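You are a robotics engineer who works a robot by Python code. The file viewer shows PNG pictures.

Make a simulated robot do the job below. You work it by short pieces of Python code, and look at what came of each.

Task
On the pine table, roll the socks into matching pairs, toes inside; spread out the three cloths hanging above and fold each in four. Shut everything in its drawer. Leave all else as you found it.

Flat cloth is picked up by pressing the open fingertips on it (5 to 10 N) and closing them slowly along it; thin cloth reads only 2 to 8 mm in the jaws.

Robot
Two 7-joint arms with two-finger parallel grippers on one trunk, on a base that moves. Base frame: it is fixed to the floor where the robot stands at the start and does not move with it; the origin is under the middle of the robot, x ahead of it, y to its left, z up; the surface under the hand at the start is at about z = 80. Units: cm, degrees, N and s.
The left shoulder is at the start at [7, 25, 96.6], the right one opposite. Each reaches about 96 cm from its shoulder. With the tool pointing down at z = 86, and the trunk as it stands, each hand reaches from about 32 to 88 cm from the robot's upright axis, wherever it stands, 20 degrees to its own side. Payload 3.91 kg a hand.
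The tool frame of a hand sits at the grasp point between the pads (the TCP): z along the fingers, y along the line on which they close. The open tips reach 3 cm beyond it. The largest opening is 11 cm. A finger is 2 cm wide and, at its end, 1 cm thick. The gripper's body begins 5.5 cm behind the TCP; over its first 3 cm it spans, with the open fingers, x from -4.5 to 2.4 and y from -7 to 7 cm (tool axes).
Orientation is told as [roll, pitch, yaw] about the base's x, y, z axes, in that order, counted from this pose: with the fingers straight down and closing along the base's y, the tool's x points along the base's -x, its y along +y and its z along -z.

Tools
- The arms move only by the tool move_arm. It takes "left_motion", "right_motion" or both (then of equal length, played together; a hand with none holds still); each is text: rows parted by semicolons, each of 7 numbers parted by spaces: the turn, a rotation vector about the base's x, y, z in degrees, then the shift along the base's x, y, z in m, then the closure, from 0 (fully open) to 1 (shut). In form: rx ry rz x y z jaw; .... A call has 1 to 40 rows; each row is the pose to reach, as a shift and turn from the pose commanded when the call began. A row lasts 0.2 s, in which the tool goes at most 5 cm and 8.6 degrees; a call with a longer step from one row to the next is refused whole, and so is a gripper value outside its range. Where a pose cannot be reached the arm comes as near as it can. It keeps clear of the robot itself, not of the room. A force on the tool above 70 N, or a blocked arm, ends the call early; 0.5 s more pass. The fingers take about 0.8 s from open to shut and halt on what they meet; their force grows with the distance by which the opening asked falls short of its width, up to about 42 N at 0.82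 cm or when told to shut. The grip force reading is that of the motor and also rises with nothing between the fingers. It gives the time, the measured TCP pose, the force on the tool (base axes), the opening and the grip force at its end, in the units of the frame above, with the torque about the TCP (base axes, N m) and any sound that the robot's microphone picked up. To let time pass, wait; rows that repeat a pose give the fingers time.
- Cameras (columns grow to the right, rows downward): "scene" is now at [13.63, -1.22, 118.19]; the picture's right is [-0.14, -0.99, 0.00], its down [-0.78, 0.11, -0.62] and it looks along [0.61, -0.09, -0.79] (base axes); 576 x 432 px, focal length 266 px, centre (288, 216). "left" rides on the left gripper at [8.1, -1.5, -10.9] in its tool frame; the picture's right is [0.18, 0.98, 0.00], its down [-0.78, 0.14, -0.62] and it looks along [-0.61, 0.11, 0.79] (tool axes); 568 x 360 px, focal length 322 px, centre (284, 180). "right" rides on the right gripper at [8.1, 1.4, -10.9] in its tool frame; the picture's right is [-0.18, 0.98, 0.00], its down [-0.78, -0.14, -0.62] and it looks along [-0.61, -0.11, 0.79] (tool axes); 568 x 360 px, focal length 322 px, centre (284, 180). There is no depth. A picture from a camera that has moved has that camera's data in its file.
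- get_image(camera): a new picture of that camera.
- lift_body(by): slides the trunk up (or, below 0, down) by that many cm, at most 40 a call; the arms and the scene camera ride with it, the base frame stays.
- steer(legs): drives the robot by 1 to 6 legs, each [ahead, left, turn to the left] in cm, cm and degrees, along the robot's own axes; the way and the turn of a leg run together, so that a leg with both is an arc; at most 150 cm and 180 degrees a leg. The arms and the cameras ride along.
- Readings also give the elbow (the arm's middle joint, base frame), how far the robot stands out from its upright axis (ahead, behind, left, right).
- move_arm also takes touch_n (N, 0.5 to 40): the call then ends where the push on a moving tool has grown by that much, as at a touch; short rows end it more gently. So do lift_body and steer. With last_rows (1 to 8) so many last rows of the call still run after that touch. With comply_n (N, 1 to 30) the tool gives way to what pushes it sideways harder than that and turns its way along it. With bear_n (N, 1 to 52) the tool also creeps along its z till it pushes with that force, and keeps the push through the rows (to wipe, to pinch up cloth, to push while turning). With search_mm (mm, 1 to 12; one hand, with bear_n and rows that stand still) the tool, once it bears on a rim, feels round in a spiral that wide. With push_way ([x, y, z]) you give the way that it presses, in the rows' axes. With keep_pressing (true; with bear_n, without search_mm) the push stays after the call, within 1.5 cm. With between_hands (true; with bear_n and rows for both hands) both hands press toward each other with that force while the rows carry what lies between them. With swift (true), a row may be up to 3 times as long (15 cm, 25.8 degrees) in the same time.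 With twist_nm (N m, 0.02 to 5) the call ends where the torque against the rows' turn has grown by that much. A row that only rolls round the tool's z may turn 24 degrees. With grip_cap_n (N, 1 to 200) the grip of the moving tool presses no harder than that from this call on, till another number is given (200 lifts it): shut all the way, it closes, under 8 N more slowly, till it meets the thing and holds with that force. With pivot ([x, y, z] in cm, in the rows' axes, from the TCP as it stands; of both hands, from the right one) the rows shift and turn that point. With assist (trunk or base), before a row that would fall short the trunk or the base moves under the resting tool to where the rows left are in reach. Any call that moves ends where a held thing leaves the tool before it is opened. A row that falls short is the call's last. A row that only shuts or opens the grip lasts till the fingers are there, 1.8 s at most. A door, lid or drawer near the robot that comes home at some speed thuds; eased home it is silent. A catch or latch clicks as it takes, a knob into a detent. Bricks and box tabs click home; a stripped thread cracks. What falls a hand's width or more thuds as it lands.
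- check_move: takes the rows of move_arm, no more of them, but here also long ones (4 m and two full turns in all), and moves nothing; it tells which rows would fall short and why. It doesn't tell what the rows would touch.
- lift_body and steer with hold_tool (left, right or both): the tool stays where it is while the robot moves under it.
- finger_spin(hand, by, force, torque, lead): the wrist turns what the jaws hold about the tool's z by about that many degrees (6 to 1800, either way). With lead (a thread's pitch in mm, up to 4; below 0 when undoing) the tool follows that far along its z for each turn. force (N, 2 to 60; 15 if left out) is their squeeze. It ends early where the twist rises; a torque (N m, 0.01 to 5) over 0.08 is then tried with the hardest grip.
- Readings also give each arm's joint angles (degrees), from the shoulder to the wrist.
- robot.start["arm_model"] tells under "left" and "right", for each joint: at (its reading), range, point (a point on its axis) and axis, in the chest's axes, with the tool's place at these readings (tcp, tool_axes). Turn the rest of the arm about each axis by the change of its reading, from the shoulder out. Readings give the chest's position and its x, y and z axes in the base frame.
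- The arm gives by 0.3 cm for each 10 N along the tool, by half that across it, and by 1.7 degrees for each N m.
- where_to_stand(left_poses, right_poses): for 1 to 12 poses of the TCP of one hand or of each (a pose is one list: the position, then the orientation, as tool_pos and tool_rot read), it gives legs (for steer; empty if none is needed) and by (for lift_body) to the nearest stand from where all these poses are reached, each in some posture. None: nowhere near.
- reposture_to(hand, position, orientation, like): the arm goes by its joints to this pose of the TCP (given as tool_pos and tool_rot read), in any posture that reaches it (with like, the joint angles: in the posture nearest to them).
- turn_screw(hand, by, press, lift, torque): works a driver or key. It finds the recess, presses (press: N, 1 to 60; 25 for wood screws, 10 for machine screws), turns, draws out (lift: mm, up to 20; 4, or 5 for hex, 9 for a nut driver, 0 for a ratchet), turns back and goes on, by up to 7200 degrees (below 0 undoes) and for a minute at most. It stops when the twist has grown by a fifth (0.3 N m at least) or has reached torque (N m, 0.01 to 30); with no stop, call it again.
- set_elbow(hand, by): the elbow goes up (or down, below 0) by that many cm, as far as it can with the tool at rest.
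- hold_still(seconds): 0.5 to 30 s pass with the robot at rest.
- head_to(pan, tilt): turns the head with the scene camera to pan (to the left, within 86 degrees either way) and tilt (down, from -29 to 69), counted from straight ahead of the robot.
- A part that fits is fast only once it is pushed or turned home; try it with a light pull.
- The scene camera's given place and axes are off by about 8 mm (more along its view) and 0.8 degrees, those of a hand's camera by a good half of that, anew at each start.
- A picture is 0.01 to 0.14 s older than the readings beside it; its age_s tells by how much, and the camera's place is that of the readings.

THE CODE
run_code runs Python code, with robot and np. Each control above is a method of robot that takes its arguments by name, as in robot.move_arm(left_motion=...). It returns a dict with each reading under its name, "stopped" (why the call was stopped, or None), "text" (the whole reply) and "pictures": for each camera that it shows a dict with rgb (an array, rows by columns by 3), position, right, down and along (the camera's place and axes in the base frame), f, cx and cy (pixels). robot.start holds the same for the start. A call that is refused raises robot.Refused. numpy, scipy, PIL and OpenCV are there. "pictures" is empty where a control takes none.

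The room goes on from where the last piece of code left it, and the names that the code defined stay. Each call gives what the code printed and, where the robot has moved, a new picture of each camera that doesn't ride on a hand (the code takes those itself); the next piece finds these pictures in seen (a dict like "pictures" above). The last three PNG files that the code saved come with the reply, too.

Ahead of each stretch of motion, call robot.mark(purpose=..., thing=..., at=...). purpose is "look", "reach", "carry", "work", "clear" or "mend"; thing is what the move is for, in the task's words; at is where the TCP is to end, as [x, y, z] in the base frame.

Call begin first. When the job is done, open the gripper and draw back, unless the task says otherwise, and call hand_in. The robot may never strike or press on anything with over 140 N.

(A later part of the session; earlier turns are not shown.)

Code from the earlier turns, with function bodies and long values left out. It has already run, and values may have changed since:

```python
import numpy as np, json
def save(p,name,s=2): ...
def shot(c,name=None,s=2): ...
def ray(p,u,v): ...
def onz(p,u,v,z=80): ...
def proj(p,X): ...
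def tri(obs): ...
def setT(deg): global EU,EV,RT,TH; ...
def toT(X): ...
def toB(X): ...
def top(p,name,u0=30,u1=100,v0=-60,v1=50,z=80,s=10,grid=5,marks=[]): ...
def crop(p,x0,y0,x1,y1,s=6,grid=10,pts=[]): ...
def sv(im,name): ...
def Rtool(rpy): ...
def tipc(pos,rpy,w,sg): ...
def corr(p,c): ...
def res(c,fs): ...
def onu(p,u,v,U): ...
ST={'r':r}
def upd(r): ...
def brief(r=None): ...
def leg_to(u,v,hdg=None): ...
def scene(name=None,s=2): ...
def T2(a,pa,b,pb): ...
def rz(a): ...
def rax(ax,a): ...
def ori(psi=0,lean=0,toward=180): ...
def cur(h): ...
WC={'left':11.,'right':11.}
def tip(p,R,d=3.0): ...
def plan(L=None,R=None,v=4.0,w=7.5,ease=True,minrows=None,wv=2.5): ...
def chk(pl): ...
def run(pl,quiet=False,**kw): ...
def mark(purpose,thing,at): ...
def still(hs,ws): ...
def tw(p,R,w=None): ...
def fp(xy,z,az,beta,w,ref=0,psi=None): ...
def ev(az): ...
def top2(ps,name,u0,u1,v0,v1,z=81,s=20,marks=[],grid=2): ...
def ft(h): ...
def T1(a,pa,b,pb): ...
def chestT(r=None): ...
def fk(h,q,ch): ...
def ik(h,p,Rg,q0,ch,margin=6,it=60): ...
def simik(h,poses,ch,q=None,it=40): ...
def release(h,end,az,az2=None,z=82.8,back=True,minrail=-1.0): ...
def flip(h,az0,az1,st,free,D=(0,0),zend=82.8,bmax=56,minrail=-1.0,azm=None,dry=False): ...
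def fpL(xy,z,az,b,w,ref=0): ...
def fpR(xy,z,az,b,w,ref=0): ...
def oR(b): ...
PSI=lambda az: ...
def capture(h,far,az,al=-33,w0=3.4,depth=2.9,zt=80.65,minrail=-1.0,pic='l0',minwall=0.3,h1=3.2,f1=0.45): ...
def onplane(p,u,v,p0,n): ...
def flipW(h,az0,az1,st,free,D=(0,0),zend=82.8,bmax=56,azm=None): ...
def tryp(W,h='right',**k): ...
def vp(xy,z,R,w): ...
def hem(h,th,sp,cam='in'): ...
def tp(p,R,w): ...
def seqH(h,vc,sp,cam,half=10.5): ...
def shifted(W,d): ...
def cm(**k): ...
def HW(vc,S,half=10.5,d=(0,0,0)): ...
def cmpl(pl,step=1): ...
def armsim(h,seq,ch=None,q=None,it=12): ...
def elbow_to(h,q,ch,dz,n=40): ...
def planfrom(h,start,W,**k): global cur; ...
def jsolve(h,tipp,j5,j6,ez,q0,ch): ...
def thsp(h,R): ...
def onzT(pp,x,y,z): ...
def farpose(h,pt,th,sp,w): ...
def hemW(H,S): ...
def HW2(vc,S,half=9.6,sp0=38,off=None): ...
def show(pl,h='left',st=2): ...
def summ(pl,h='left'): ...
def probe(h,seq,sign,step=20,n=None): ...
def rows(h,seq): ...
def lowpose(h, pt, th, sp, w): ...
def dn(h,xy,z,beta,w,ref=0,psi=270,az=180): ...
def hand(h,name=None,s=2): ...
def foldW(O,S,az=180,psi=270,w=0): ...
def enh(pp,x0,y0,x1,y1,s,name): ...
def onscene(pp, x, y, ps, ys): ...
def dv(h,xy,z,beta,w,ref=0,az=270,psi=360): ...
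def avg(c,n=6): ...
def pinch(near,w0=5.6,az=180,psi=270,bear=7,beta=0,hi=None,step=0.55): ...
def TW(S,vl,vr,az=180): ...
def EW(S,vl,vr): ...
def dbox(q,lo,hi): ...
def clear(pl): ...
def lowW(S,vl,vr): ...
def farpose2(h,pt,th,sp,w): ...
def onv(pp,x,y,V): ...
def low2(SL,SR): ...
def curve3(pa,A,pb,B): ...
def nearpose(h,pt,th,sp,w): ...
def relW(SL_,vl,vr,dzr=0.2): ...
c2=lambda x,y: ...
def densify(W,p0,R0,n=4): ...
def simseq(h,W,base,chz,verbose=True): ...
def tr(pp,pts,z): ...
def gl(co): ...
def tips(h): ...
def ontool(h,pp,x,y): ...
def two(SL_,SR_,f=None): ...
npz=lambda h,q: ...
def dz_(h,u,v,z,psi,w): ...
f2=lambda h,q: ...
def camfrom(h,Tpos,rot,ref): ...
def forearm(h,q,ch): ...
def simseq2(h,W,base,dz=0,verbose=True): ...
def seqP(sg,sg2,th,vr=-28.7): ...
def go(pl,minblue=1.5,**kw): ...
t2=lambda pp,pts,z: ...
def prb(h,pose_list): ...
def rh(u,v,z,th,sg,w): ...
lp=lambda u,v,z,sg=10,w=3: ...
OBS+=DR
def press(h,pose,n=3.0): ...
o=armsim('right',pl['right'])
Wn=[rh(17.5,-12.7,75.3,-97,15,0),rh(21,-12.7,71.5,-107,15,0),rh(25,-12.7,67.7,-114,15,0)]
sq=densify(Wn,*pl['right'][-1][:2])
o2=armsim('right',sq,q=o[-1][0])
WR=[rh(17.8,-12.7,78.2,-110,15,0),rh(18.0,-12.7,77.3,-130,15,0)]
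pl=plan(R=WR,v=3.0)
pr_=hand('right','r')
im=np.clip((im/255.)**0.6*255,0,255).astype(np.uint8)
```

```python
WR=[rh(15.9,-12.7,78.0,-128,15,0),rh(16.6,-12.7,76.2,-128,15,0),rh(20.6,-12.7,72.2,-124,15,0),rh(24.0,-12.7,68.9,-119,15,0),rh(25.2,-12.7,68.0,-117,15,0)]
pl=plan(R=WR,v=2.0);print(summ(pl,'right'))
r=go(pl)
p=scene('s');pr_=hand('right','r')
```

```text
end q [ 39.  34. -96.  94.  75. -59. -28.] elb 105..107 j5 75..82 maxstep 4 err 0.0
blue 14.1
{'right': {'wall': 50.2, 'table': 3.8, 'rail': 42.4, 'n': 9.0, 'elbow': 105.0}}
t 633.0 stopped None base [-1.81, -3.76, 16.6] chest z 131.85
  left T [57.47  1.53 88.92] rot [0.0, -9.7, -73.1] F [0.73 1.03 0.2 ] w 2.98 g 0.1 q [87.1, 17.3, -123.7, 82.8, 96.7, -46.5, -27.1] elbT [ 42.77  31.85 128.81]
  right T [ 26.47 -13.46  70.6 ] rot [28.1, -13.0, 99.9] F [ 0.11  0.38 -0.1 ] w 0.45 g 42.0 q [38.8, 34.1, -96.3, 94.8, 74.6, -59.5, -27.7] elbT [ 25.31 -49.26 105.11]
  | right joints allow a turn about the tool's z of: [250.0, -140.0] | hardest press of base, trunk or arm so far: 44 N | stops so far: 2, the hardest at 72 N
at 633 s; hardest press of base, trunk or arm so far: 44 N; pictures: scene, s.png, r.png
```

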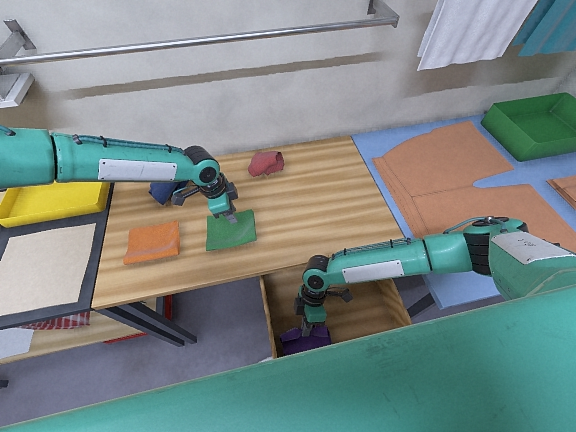

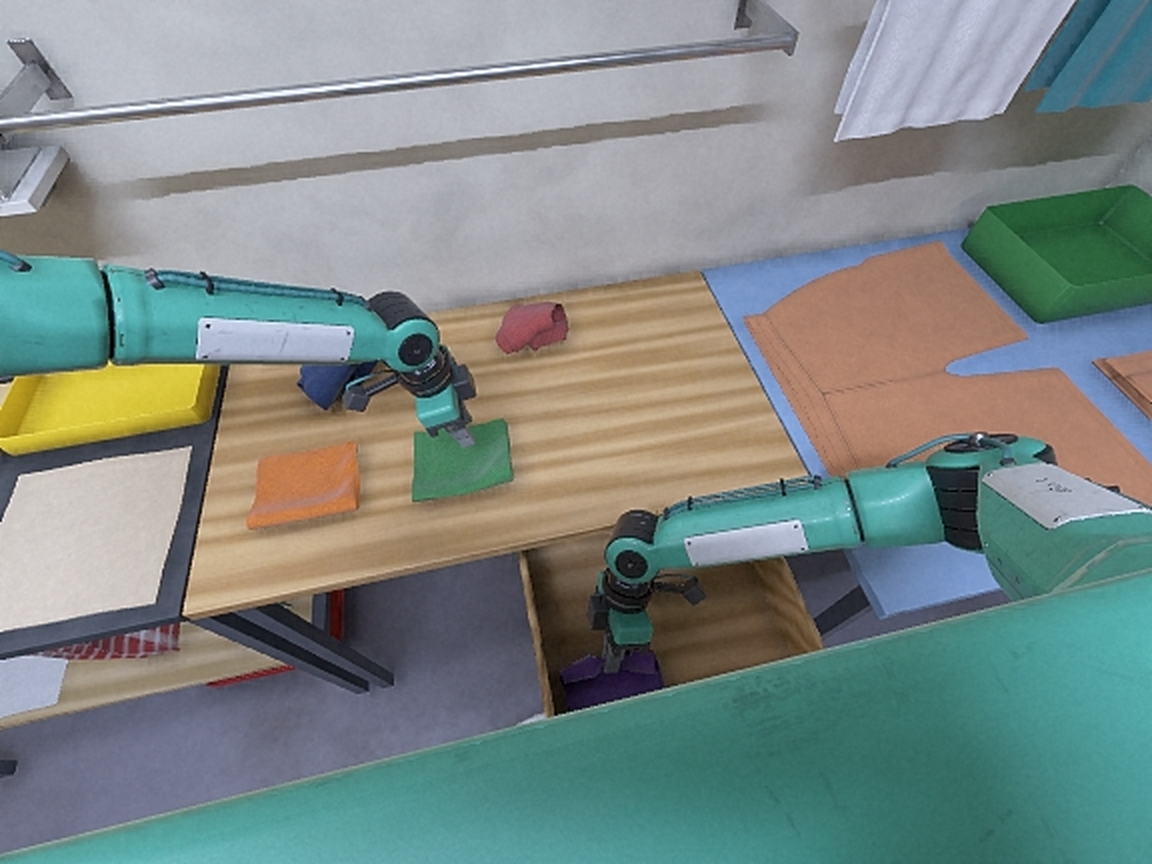

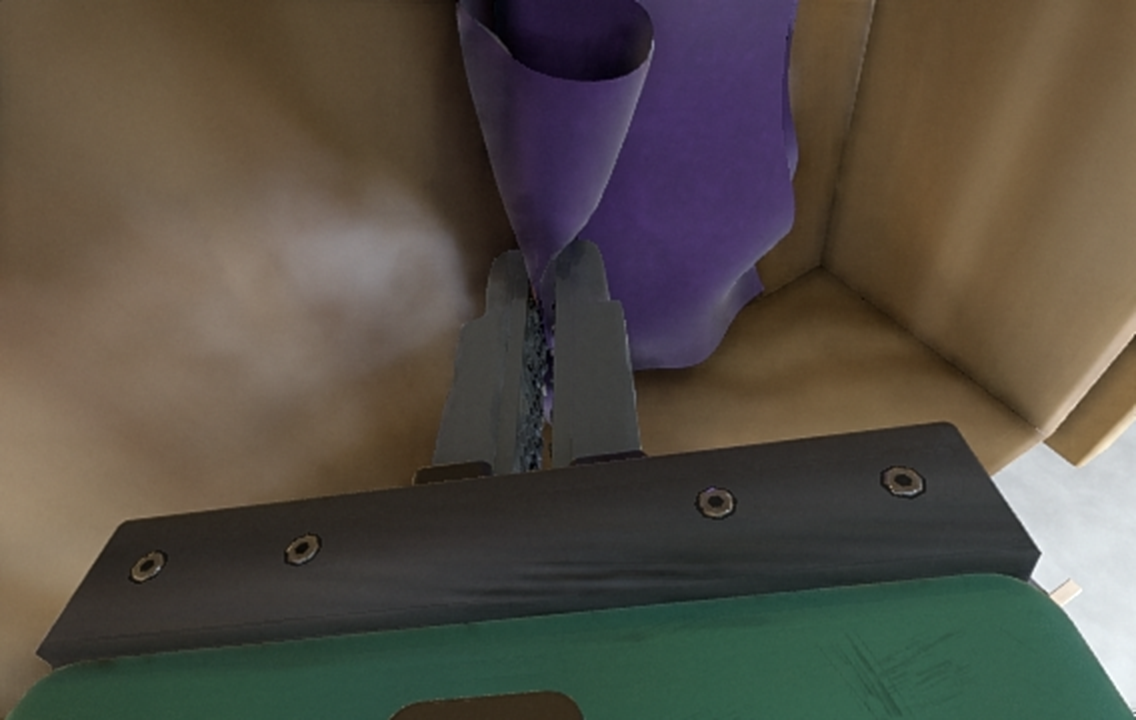

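```python
import inspect
brief()
print(OBS)
scene('a'); hand('right','b'); hand('left','c')
```

```text
t 633.0 stopped None base [-1.81, -3.76, 16.6] chest z 131.85
  left T [57.47  1.53 88.92] rot [0.0, -9.7, -73.1] F [0.73 1.03 0.2 ] w 2.98 g 0.1 q [87.1, 17.3, -123.7, 82.8, 96.7, -46.5, -27.1] elbT [ 42.77  31.85 128.81]
  right T [ 26.47 -13.46  70.6 ] rot [28.1, -13.0, 99.9] F [ 0.11  0.38 -0.1 ] w 0.45 g 42.0 q [38.8, 34.1, -96.3, 94.8, 74.6, -59.5, -27.7] elbT [ 25.31 -49.26 105.11]
  | right joints allow a turn about the tool's z of: [250.0, -140.0] | hardest press of base, trunk or arm so far: 44 N | stops so far: 2, the hardest at 72 N
[((41, -120, 77), (91, 120, 80)), ((81, 44.8, 110), (91, 120, 160)), ((71.5, 41.3, 80), (91, 70, 85.6)), ((73, -160, 110.5), (91, -58, 140)), ((20.8, -160, 77), (91, -47.8, 80.8)), ((9.5, -43, 64.3), (11.5, -2.6, 77.2)), ((11.4, -41.6, 65), (13.0, -3.3, 75.7)), ((11.4, -4.3, 65), (52, -3.3, 75.7)), ((11.4, -41.6, 65), (52, -40.6, 75.7)), ((11, -42, 64), (52, -3, 66.2)), ((5.3, -29.2, 70.2), (10, -15.4, 71.8))]
at 633 s; hardest press of base, trunk or arm so far: 44 N; pictures: a.png, b.png, c.png
```

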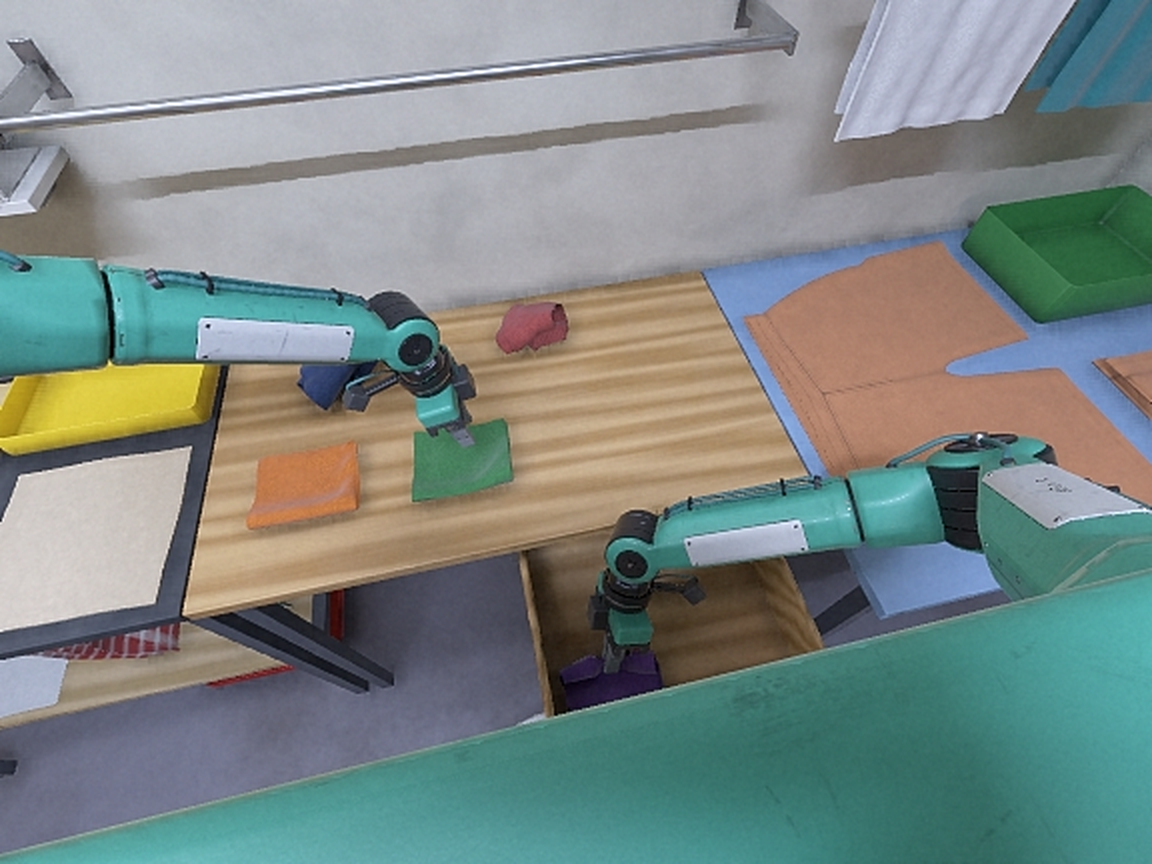

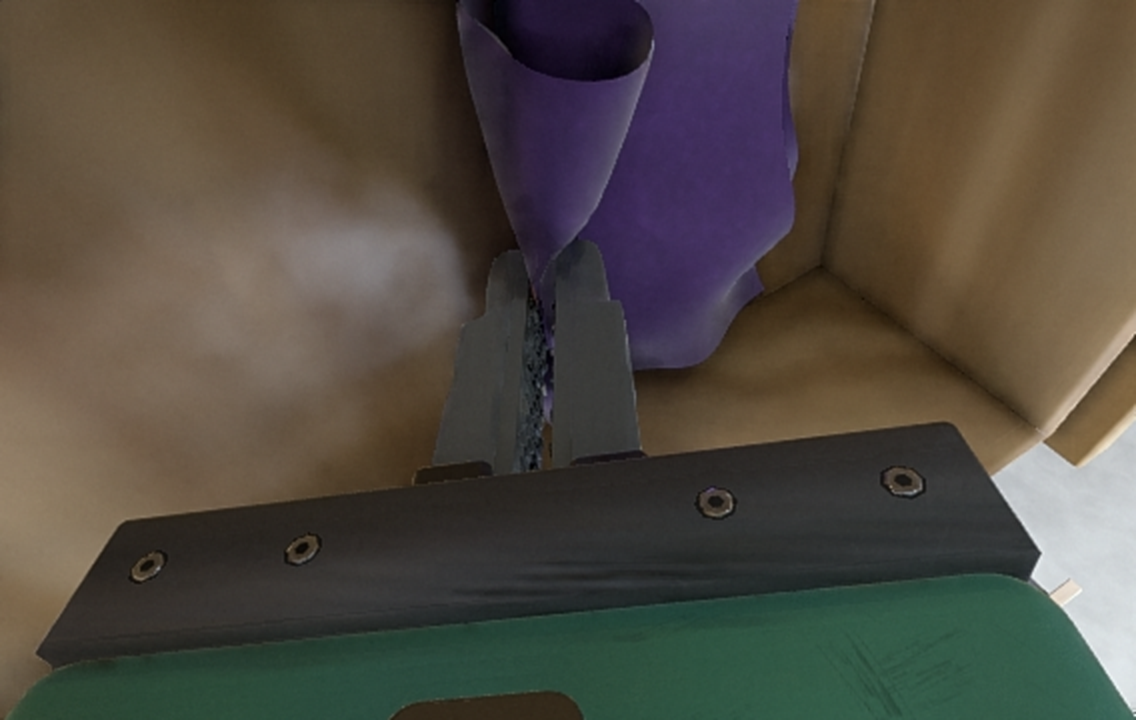

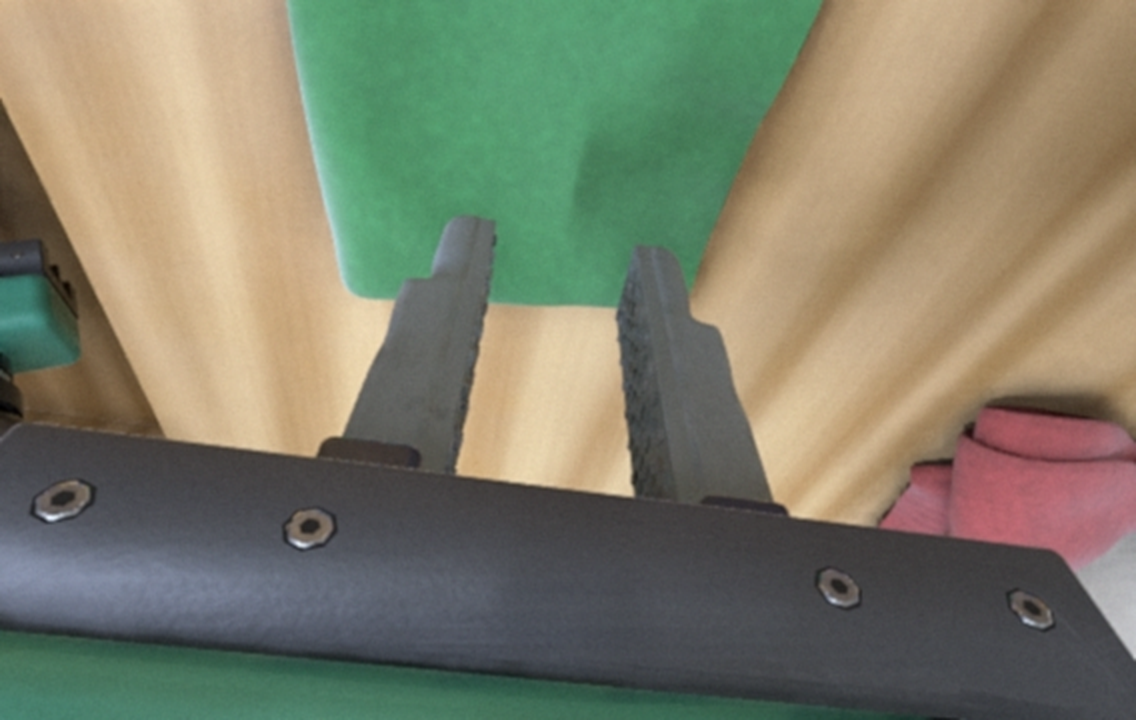

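```python
print(ft('right'),WC)
```

```text
[ 25.13 -12.71  68.02] {'left': 3.0, 'right': 0.0}
at 633 s; hardest press of base, trunk or arm so far: 44 N; pictures: none, as the robot has not moved
```

```python
S=[(24.95,-12.7,68.1,-117,15,2.0),(26.8,-12.7,67.8,-114,15,2.0),(28.6,-12.7,68.0,-107,15,2.0),(29.6,-12.5,71.5,-100,15,2.4),(28.5,-11,78,-88,15,3)]
pl=plan(R=[npz('right',q) for q in S],minrows=[3,2,2,1.5,2])
print(summ(pl,'right'))
mark('clear','purple cloth',pl['right'][-1][0])
r=go(pl)
scene('a');hand('right','b')
```

```text
end q [ 42.  40. -96. 119.  39. -64.  -4.] elb 105..108 j5 39..75 maxstep 9 err 0.0
blue 14.0
{'right': {'wall': 48.7, 'table': 1.1, 'rail': 40.5, 'n': 12.0, 'elbow': 105.0}}
t 636.5 stopped None base [-1.81, -3.76, 16.6] chest z 131.83
  left T [57.48  1.53 88.91] rot [0.0, -9.7, -73.1] F [0.89 0.88 0.5 ] w 2.98 g 0.1 q [87.1, 17.3, -123.6, 82.8, 96.8, -46.5, -27.2] elbT [ 42.77  31.85 128.81]
  right T [ 29.91 -11.79  80.95] rot [-2.3, -15.1, 106.9] F [0.4 0.3 0.2] w 3.02 g 0.0 q [42.3, 39.8, -95.8, 119.4, 37.5, -63.8, -2.6] elbT [ 25.48 -52.52 108.  ]
  | right joints allow a turn about the tool's z of: [250.0, -220.0] | hardest press of base, trunk or arm so far: 44 N | stops so far: 2, the hardest at 72 N
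at 637 s; hardest press of base, trunk or arm so far: 44 N; pictures: scene, a.png, b.png
```

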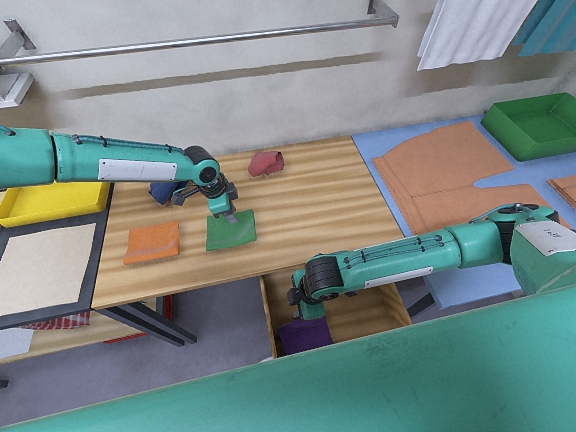

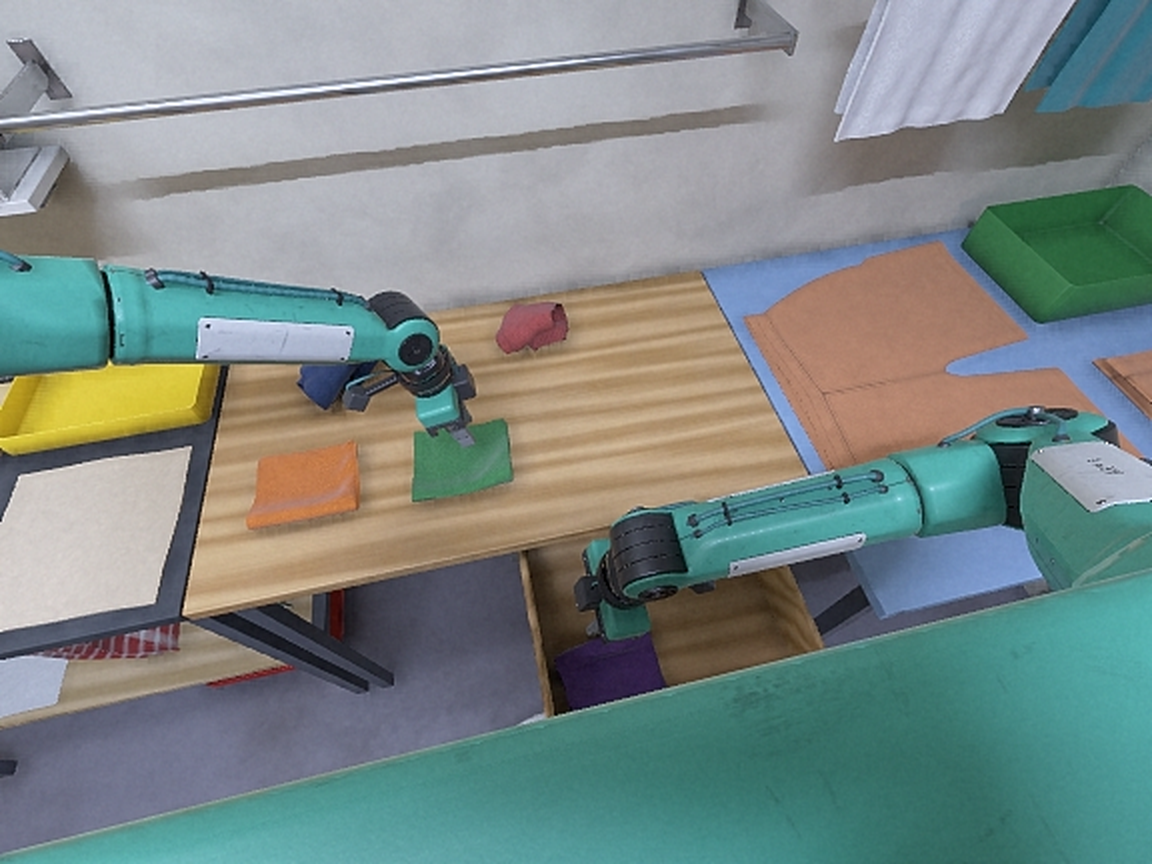

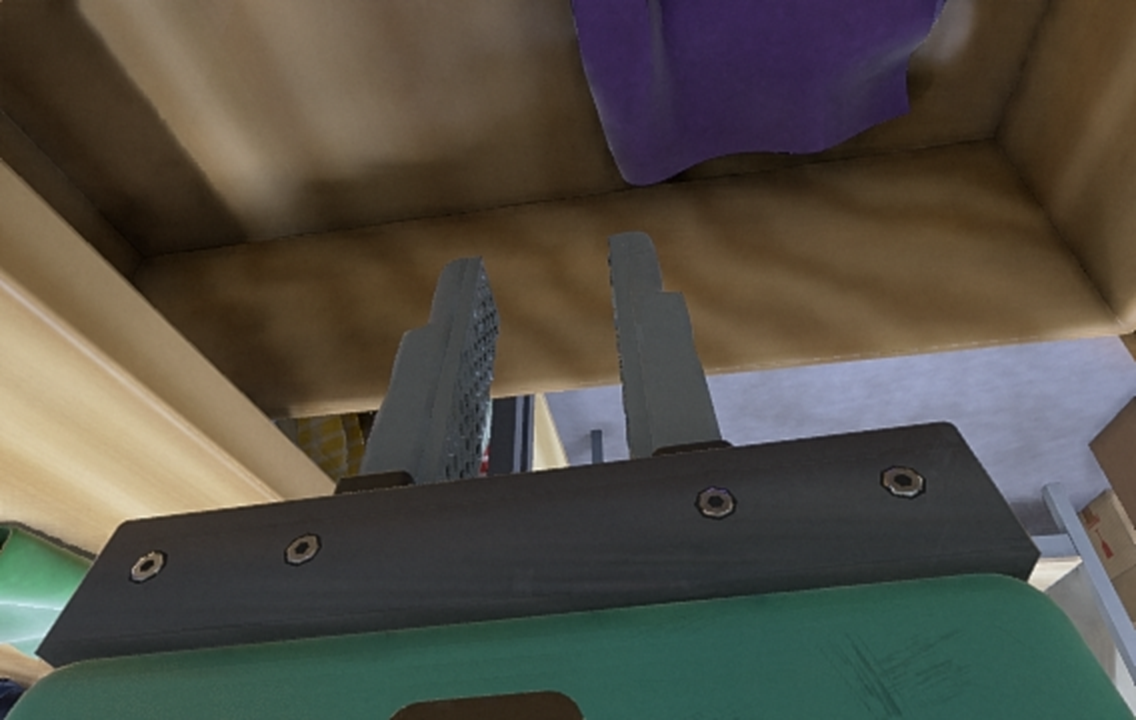

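```python
ps=scene();pr=hand('right');pl_=hand('left')
top2([ps,pr],'a',10,45,-42,0,z=66.8,s=14,grid=5)
top2([ps,pl_],'b',38,70,-12,38,z=80.6,s=11,grid=5)
sv(crop(ps,255,290,365,370,s=8),'c')
```

```text
at 637 s; hardest press of base, trunk or arm so far: 44 N; pictures: a.png, b.png, c.png
```

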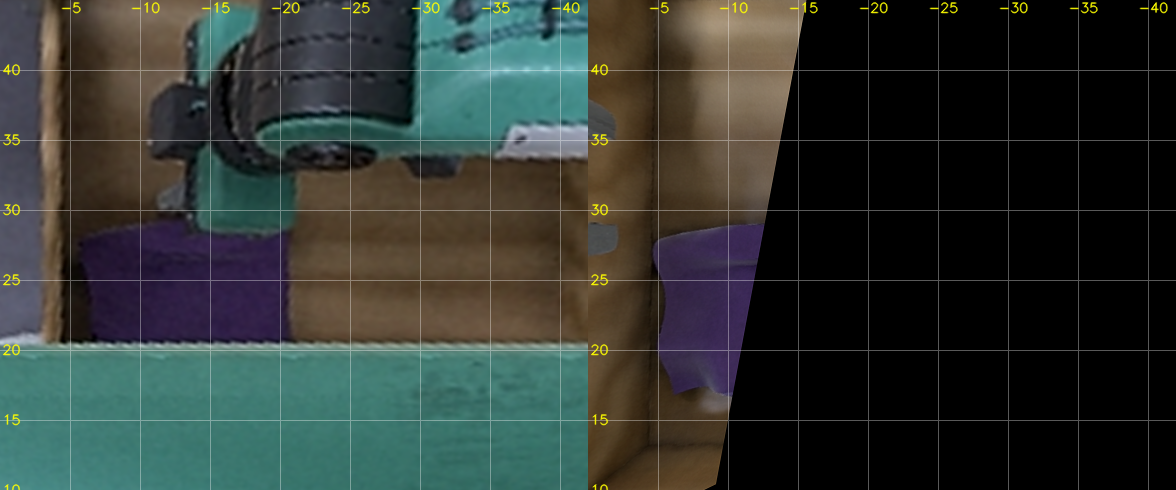

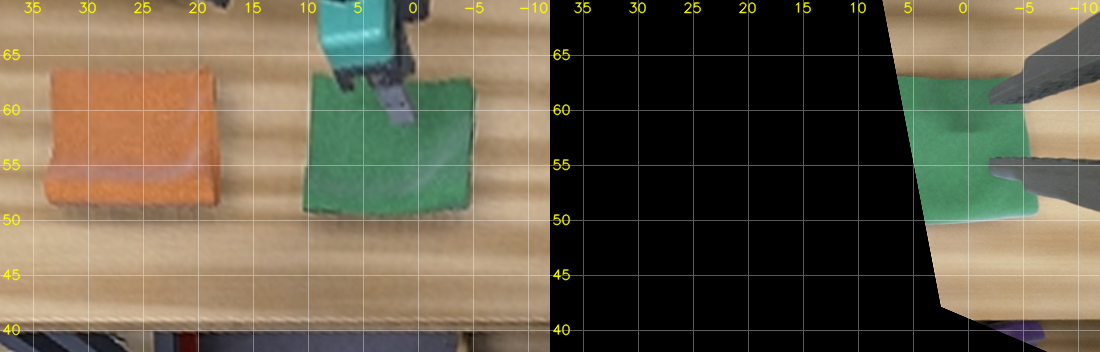

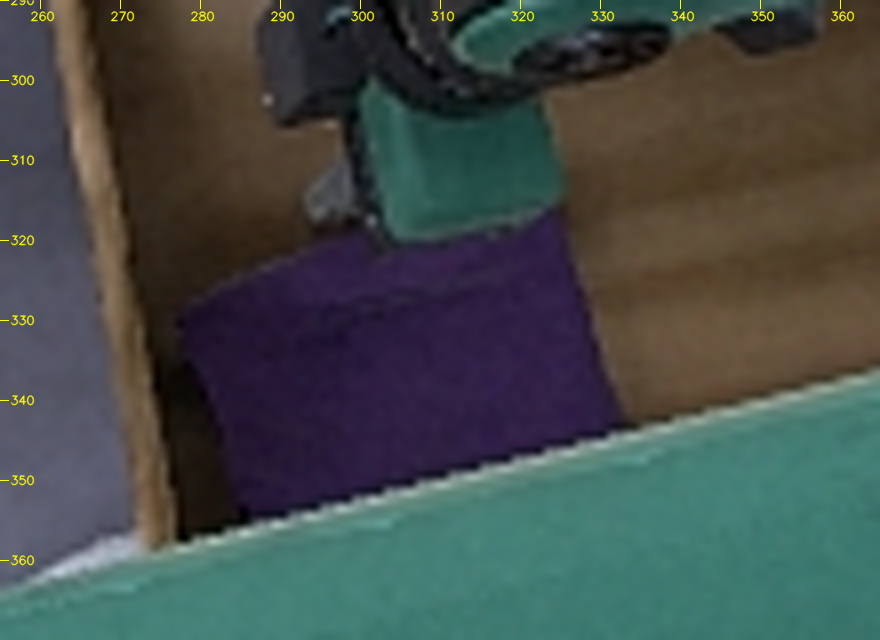

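```python
def edgepose(u,v,z,th,sg,w):
    R=hem('right',th,sg,'out');t=np.radians(th);n=np.array([np.sin(t),0,-np.cos(t)])
    return tp(np.array([u,v,z],float)-n*(w/2+1),R,w)
W=[rh(23,-12.8,72,-90,6,3),rh(21.6,-13.2,67.4,-90,3,3)]
# feasibility of the later right-column lay
Wt=W+[edgepose(29,-13.2,66.7,-88,3,3),edgepose(35.5,-13.2,66.7,-58,3,3),rh(33,-11,78,-50,3,3),rh(34,0,86,-20,3,4),f2('right',(39.9,4,79.1,-10,3,4.2)),rh(31.5,2,86,-16,3,0),rh(22,-29.5,84,-70,3,0),rh(19,-29.5,77,-100,3,0),rh(24,-29.5,68,-117,3,0)]
simseq2('right',Wt,(-3,-3))
print(robot.start['arm_model']['right'])
for w_ in Wt: print(clear({'right':[w_]}))
```

```text
[ 23.  -12.8  72. ] [  36.   36. -101.  116.   30.  -70.    2.] el [ 23. -51. 105.] err 0.0 j6 -65 blue 15.8
   [ 21.6 -13.2  67.4] [  33.   34. -103.  109.   27.  -69.    3.] el [ 22. -49. 103.] err 0.0 j6 -69 blue 13.9
   [ 31.5 -13.2  66.8] [  39.   31. -100.  100.   35.  -64.   -5.] el [ 26. -48. 104.] err 0.0 j6 -64 blue 14.2
   [ 37.6 -13.2  68. ] [  34.   32. -101.  101.   -4.  -66.   11.] el [ 23. -48. 103.] err 0.0 j6 -64 blue 13.6
   [ 33. -11.  78.] [  33.   32. -103.  118.  -14.  -85.   11.] el [ 23. -48. 102.] err 0.0 j6 -71 blue 14.0
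   [34.  0. 86.] [  31.   14. -109.  109.  -43. -102.   10.] el [ 24. -36.  98.] err 0.0 j6 -90 blue 13.1
   [40.3  4.  81.2] [  32.    7. -108.   88.  -49.  -95.   19.] el [ 24. -32.  98.] err 0.0 j6 -95 blue 14.6
   [31.5  2.  86. ] [  28.   11. -110.  106.  -50. -104.    9.] el [ 22. -34.  96.] err 0.0 j6 -97 blue 14.3
   [ 22.  -29.5  84. ] [  36.   69. -106.  142.    0.  -69.    5.] el [ 13. -65. 118.] err 0.0 j6 -69 blue 11.8
   [ 19.  -29.5  77. ] [  44.   62. -106.  127.   44.  -62.  -12.] el [ 18. -63. 117.] err 0.0 j6 -62 blue 18.4
   [ 24.  -29.5  68. ] [  46.   48. -106.   98.   75.  -61.  -35.] el [ 24. -57. 112.] err 0.0 j6 -60 blue 11.0
{'at': [90.89, 50.03, -81.83, 100.28, -87.67, 98.61, -129.68], 'range': [[-66.0, 170.0], [-23.0, 147.0], [-147.0, 147.0], [2.0, 144.0], [-164.0, 164.0], [-115.0, 115.0], [-172.0, 172.0]], 'point': [[6.58, -17.4, 0.07], [6.58, -24.96, 0.07], [14.29, -34.15, 0.23], [33.78, -54.34, 0.91], [42.76, -46.59, 2.79], [58.58, -27.41, 6.62], [58.59, -27.4, 1.12]], 'axis': [[0.0, -1.0, 0.0005], [0.0198, -0.0005, -0.9998], [0.6423, -0.7664, 0.0131], [-0.1286, -0.0909, 0.9875], [0.6289, 0.7625, 0.1521], [-0.7714, 0.6363, -0.0007], [0.002, 0.0014, -1.0]], 'slides': [False, False, False, False, False, False, False], 'tcp': [58.62, -27.38, -12.38], 'tool_axes': [[-1.0, -0.0027, -0.002], [-0.0027, 1.0, 0.0014], [0.002, 0.0014, -1.0]]}
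{'right': {'wall': np.float64(60.5), 'table': np.float64(5.4), 'rail': np.float64(50.7), 'n': 1}}
{'right': {'wall': np.float64(61.9), 'table': np.float64(1.6), 'rail': np.float64(53.4), 'n': 1}}
{'right': {'wall': np.float64(52.3), 'table': np.float64(2.9), 'rail': np.float64(45.3), 'n': 1}}
{'right': {'wall': np.float64(51.4), 'table': np.float64(1.9), 'rail': np.float64(48.3), 'n': 1}}
{'right': {'wall': np.float64(57.5), 'table': np.float64(5.2), 'rail': np.float64(48.4), 'n': 1}}
{'right': {'wall': np.float64(62.0), 'table': np.float64(6.6), 'rail': np.float64(50.1), 'n': 1}}
{'right': {'wall': np.float64(57.3), 'table': np.float64(4.3), 'rail': np.float64(47.9), 'n': 1}}
{'right': {'wall': np.float64(65.1), 'table': np.float64(6.4), 'rail': np.float64(53.3), 'n': 1}}
{'right': {'wall': np.float64(64.8), 'table': np.float64(12.3), 'rail': np.float64(53.2), 'n': 1}}
{'right': {'wall': np.float64(62.2), 'table': np.float64(9.5), 'rail': np.float64(49.7), 'n': 1}}
{'right': {'wall': np.float64(51.0), 'table': np.float64(1.7), 'rail': np.float64(42.9), 'n': 1}}
at 637 s; hardest press of base, trunk or arm so far: 44 N; pictures: none, as the robot has not moved
```

```python
pl=plan(R=W)
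mark('reach','purple cloth',rh(21.6,-13.2,66.6,-90,3,3)[0])
r=go(pl,quiet=True)
f=press('right',rh(21.6,-13.2,66.9,-90,3,3))
brief();scene('a');hand('right','b')
```

```text
blue 13.8
{'right': {'wall': 55.7, 'table': 1.6, 'rail': 45.2, 'n': 5.0, 'elbow': 102.7}}
blue 13.7
{'right': {'wall': 61.9, 'table': 1.6, 'rail': 53.6, 'n': 3.0, 'elbow': 102.6}}
press 0.8 N at tip z 66.67
t 639.0 stopped None base [-1.81, -3.76, 16.6] chest z 131.84
  left T [57.49  1.54 88.91] rot [0.0, -9.8, -73.1] F [1.07 1.14 0.7 ] w 2.98 g 0.1 q [87.1, 17.3, -123.6, 82.7, 96.8, -46.5, -27.2] elbT [ 42.78  31.85 128.79]
  right T [ 21.68 -13.37  69.67] rot [0.1, -2.9, 106.8] F [0.53 0.36 1.1 ] w 3.02 g 0.1 q [32.5, 33.2, -103.1, 108.0, 26.1, -68.2, 2.9] elbT [ 22.24 -48.74 102.51]
  | left_mean force: [0.75, 1.35, 0.8] | right_mean force: [0.36, 0.66, 0.63] | right joints allow a turn about the tool's z of: [250.0, -210.0] | hardest press of base, trunk or arm so far: 44 N | stops so far: 2, the hardest at 72 N
at 639 s; hardest press of base, trunk or arm so far: 44 N; pictures: scene, a.png, b.png
```

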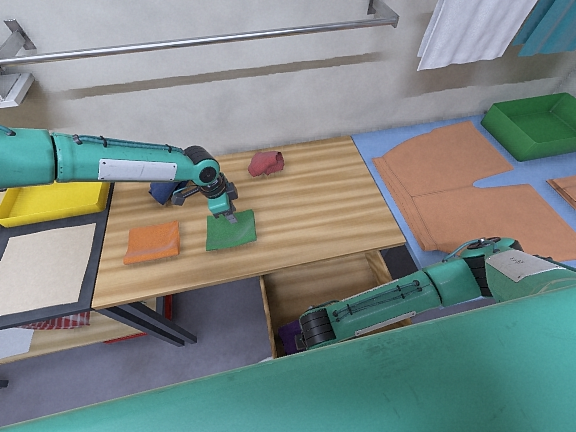

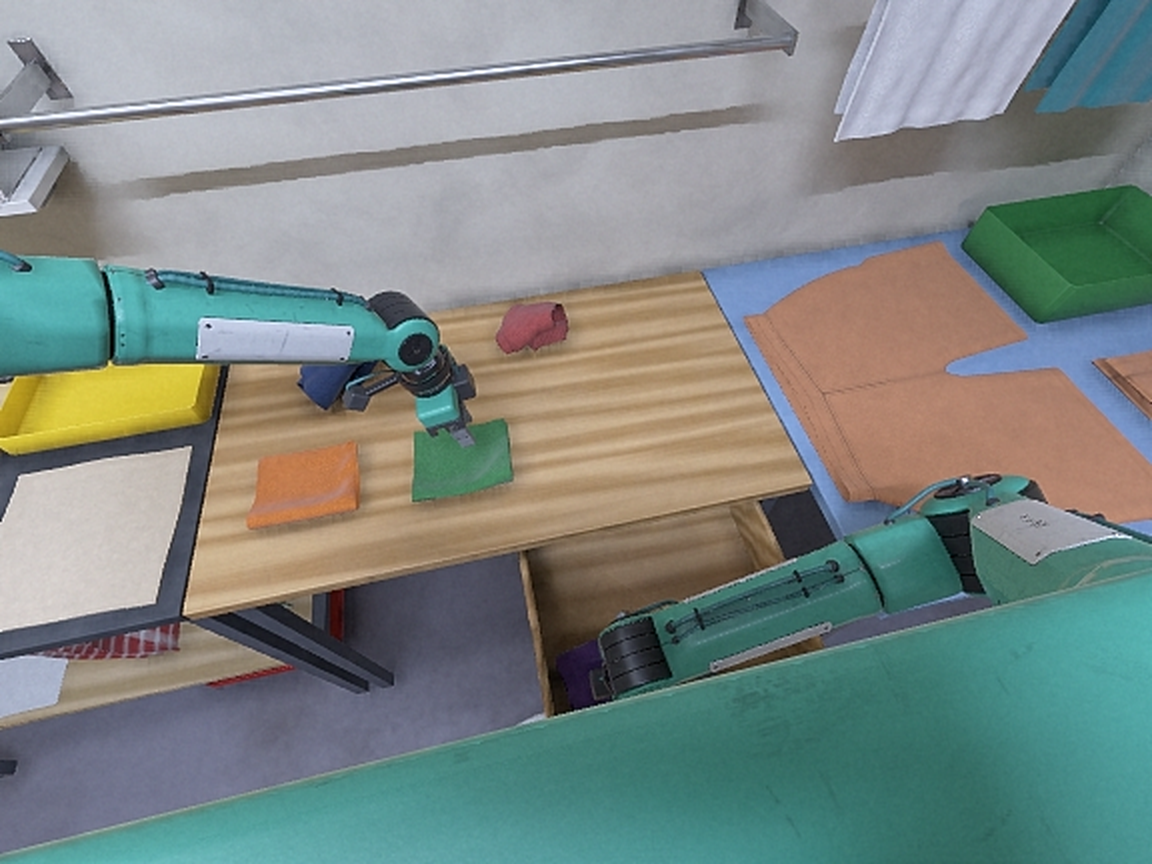

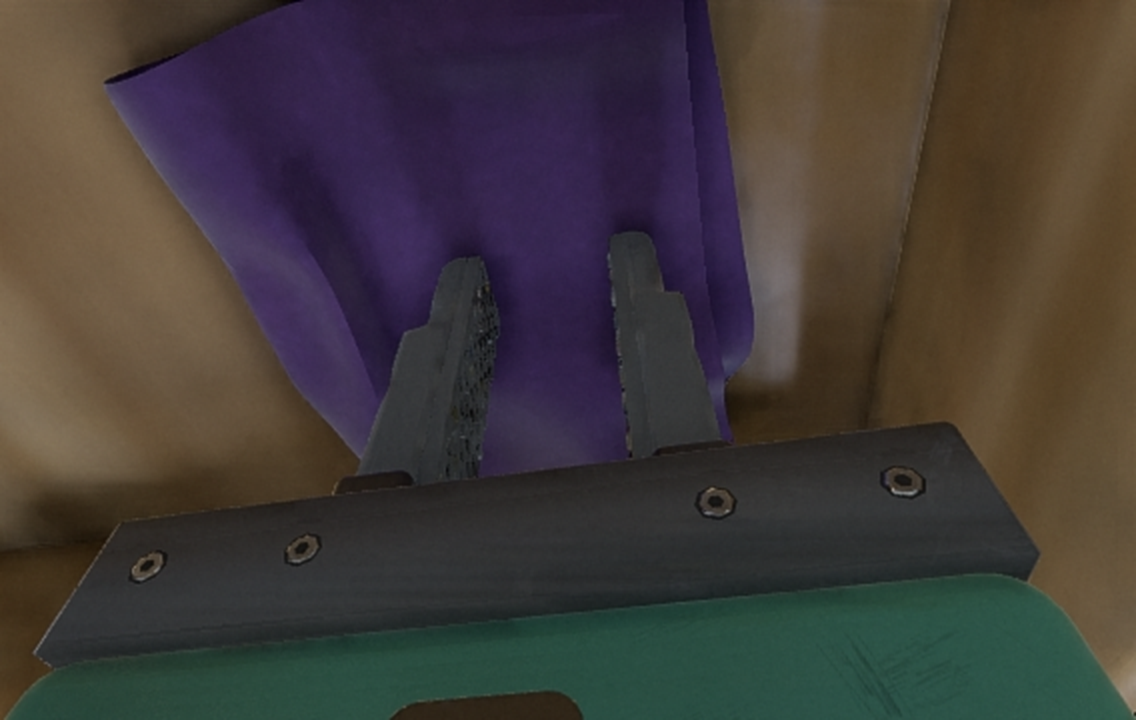

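```python
mark('work','purple cloth',edgepose(35.5,-13.2,66.5,-58,3,3)[0])
z=ft('right')[2]
f=press('right',rh(21.65,-13.2,z-0.1,-90,3,3))
print(ST['r']['right_mean force'])
if ST['r']['right_mean force'][2]>2.0:
    z=ft('right')[2]
    r=go(plan(R=[rh(25.8,-13.3,z-0.05,-90,3,3)],v=1.5),bear_n=3)
scene('a');hand('right','b')
```

```text
blue 13.5
{'right': {'wall': 61.8, 'table': 1.6, 'rail': 53.7, 'n': 3.0, 'elbow': 102.5}}
press -0.2 N at tip z 66.55
[0.53, 0.41, 0.85]
at 640 s; hardest press of base, trunk or arm so far: 44 N; pictures: scene, a.png, b.png
```

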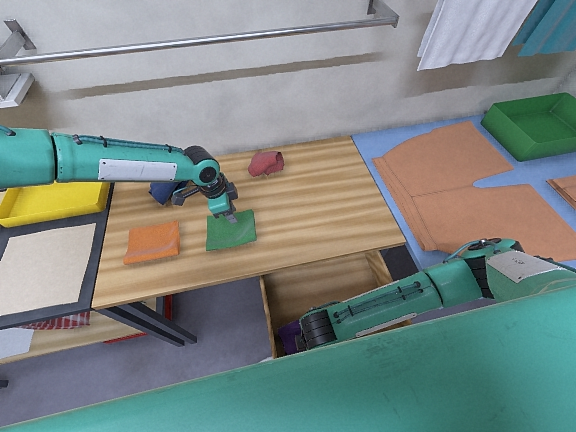

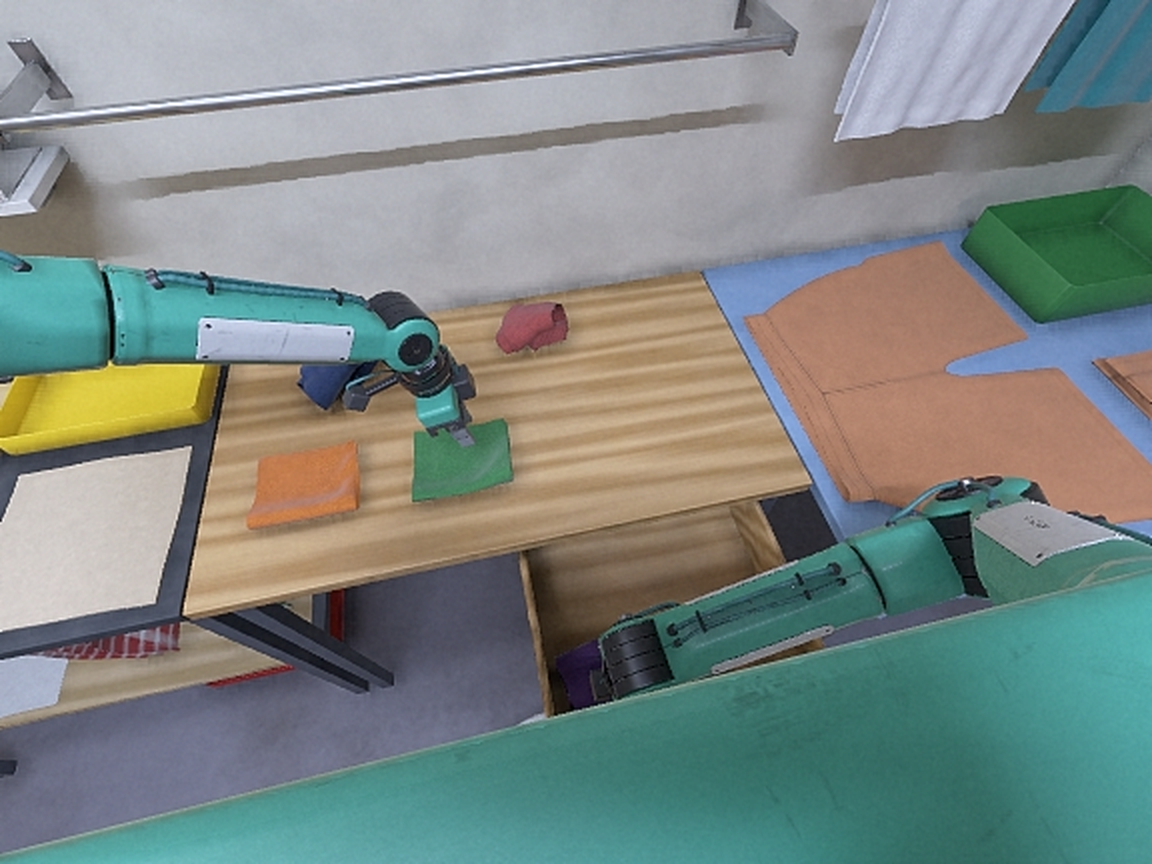

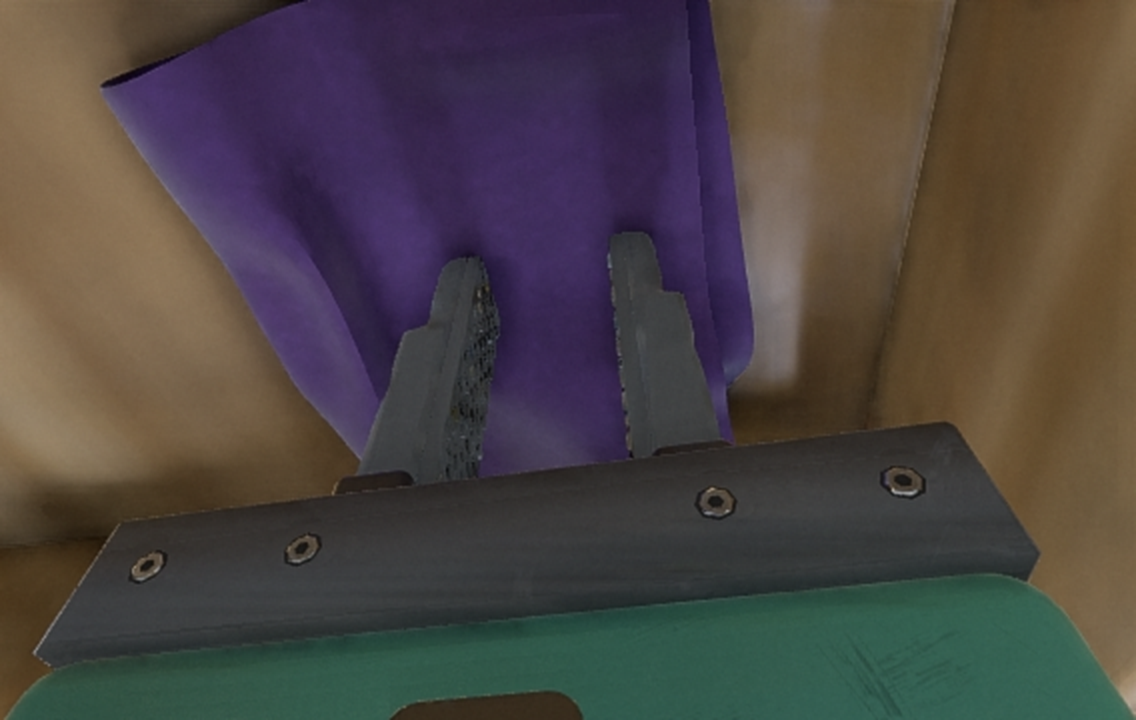

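```python
z=ft('right')[2]
p_=rh(21.65,-13.2,z-0.25,-90,3,3)
r=go(plan(R=[p_,p_],minrows=[1,4],ease=False),bear_n=3.5,quiet=True)
print(r['right_mean force'],r['right_contact_force'],ft('right'))
if r['right_contact_force'][2]>2.3:
    z=ft('right')[2]
    r=go(plan(R=[rh(25.8,-13.3,z-0.05,-90,3,3)],v=1.5),bear_n=3.5)
scene('a');hand('right','b')
```

```text
blue 13.4
{'right': {'wall': 61.8, 'table': 1.6, 'rail': 53.8, 'n': 5.0, 'elbow': 102.4}}
[0.24, 0.21, 2.71] [-0.2, 0.1, 2.9] [ 21.68 -13.15  66.35]
blue 13.6
{'right': {'wall': 57.7, 'table': 2.5, 'rail': 50.0, 'n': 4.0, 'elbow': 102.6}}
t 642.5 stopped None base [-1.81, -3.76, 16.6] chest z 131.84
  left T [57.48  1.54 88.91] rot [0.0, -9.8, -73.1] F [1.29 1.18 0.9 ] w 2.98 g 0.1 q [87.1, 17.3, -123.6, 82.7, 96.8, -46.5, -27.2] elbT [ 42.73  31.75 128.78]
  right T [ 25.8  -13.47  69.29] rot [0.2, -2.9, 106.3] F [-0.61  0.39  4.3 ] w 3.05 g 0.7 q [35.0, 32.6, -101.1, 104.3, 30.7, -66.3, -1.0] elbT [ 23.7  -48.33 103.21]
  | right joints allow a turn about the tool's z of: [250.0, -210.0] | hardest press of base, trunk or arm so far: 44 N | stops so far: 2, the hardest at 72 N
at 643 s; hardest press of base, trunk or arm so far: 44 N; pictures: scene, a.png, b.png
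```

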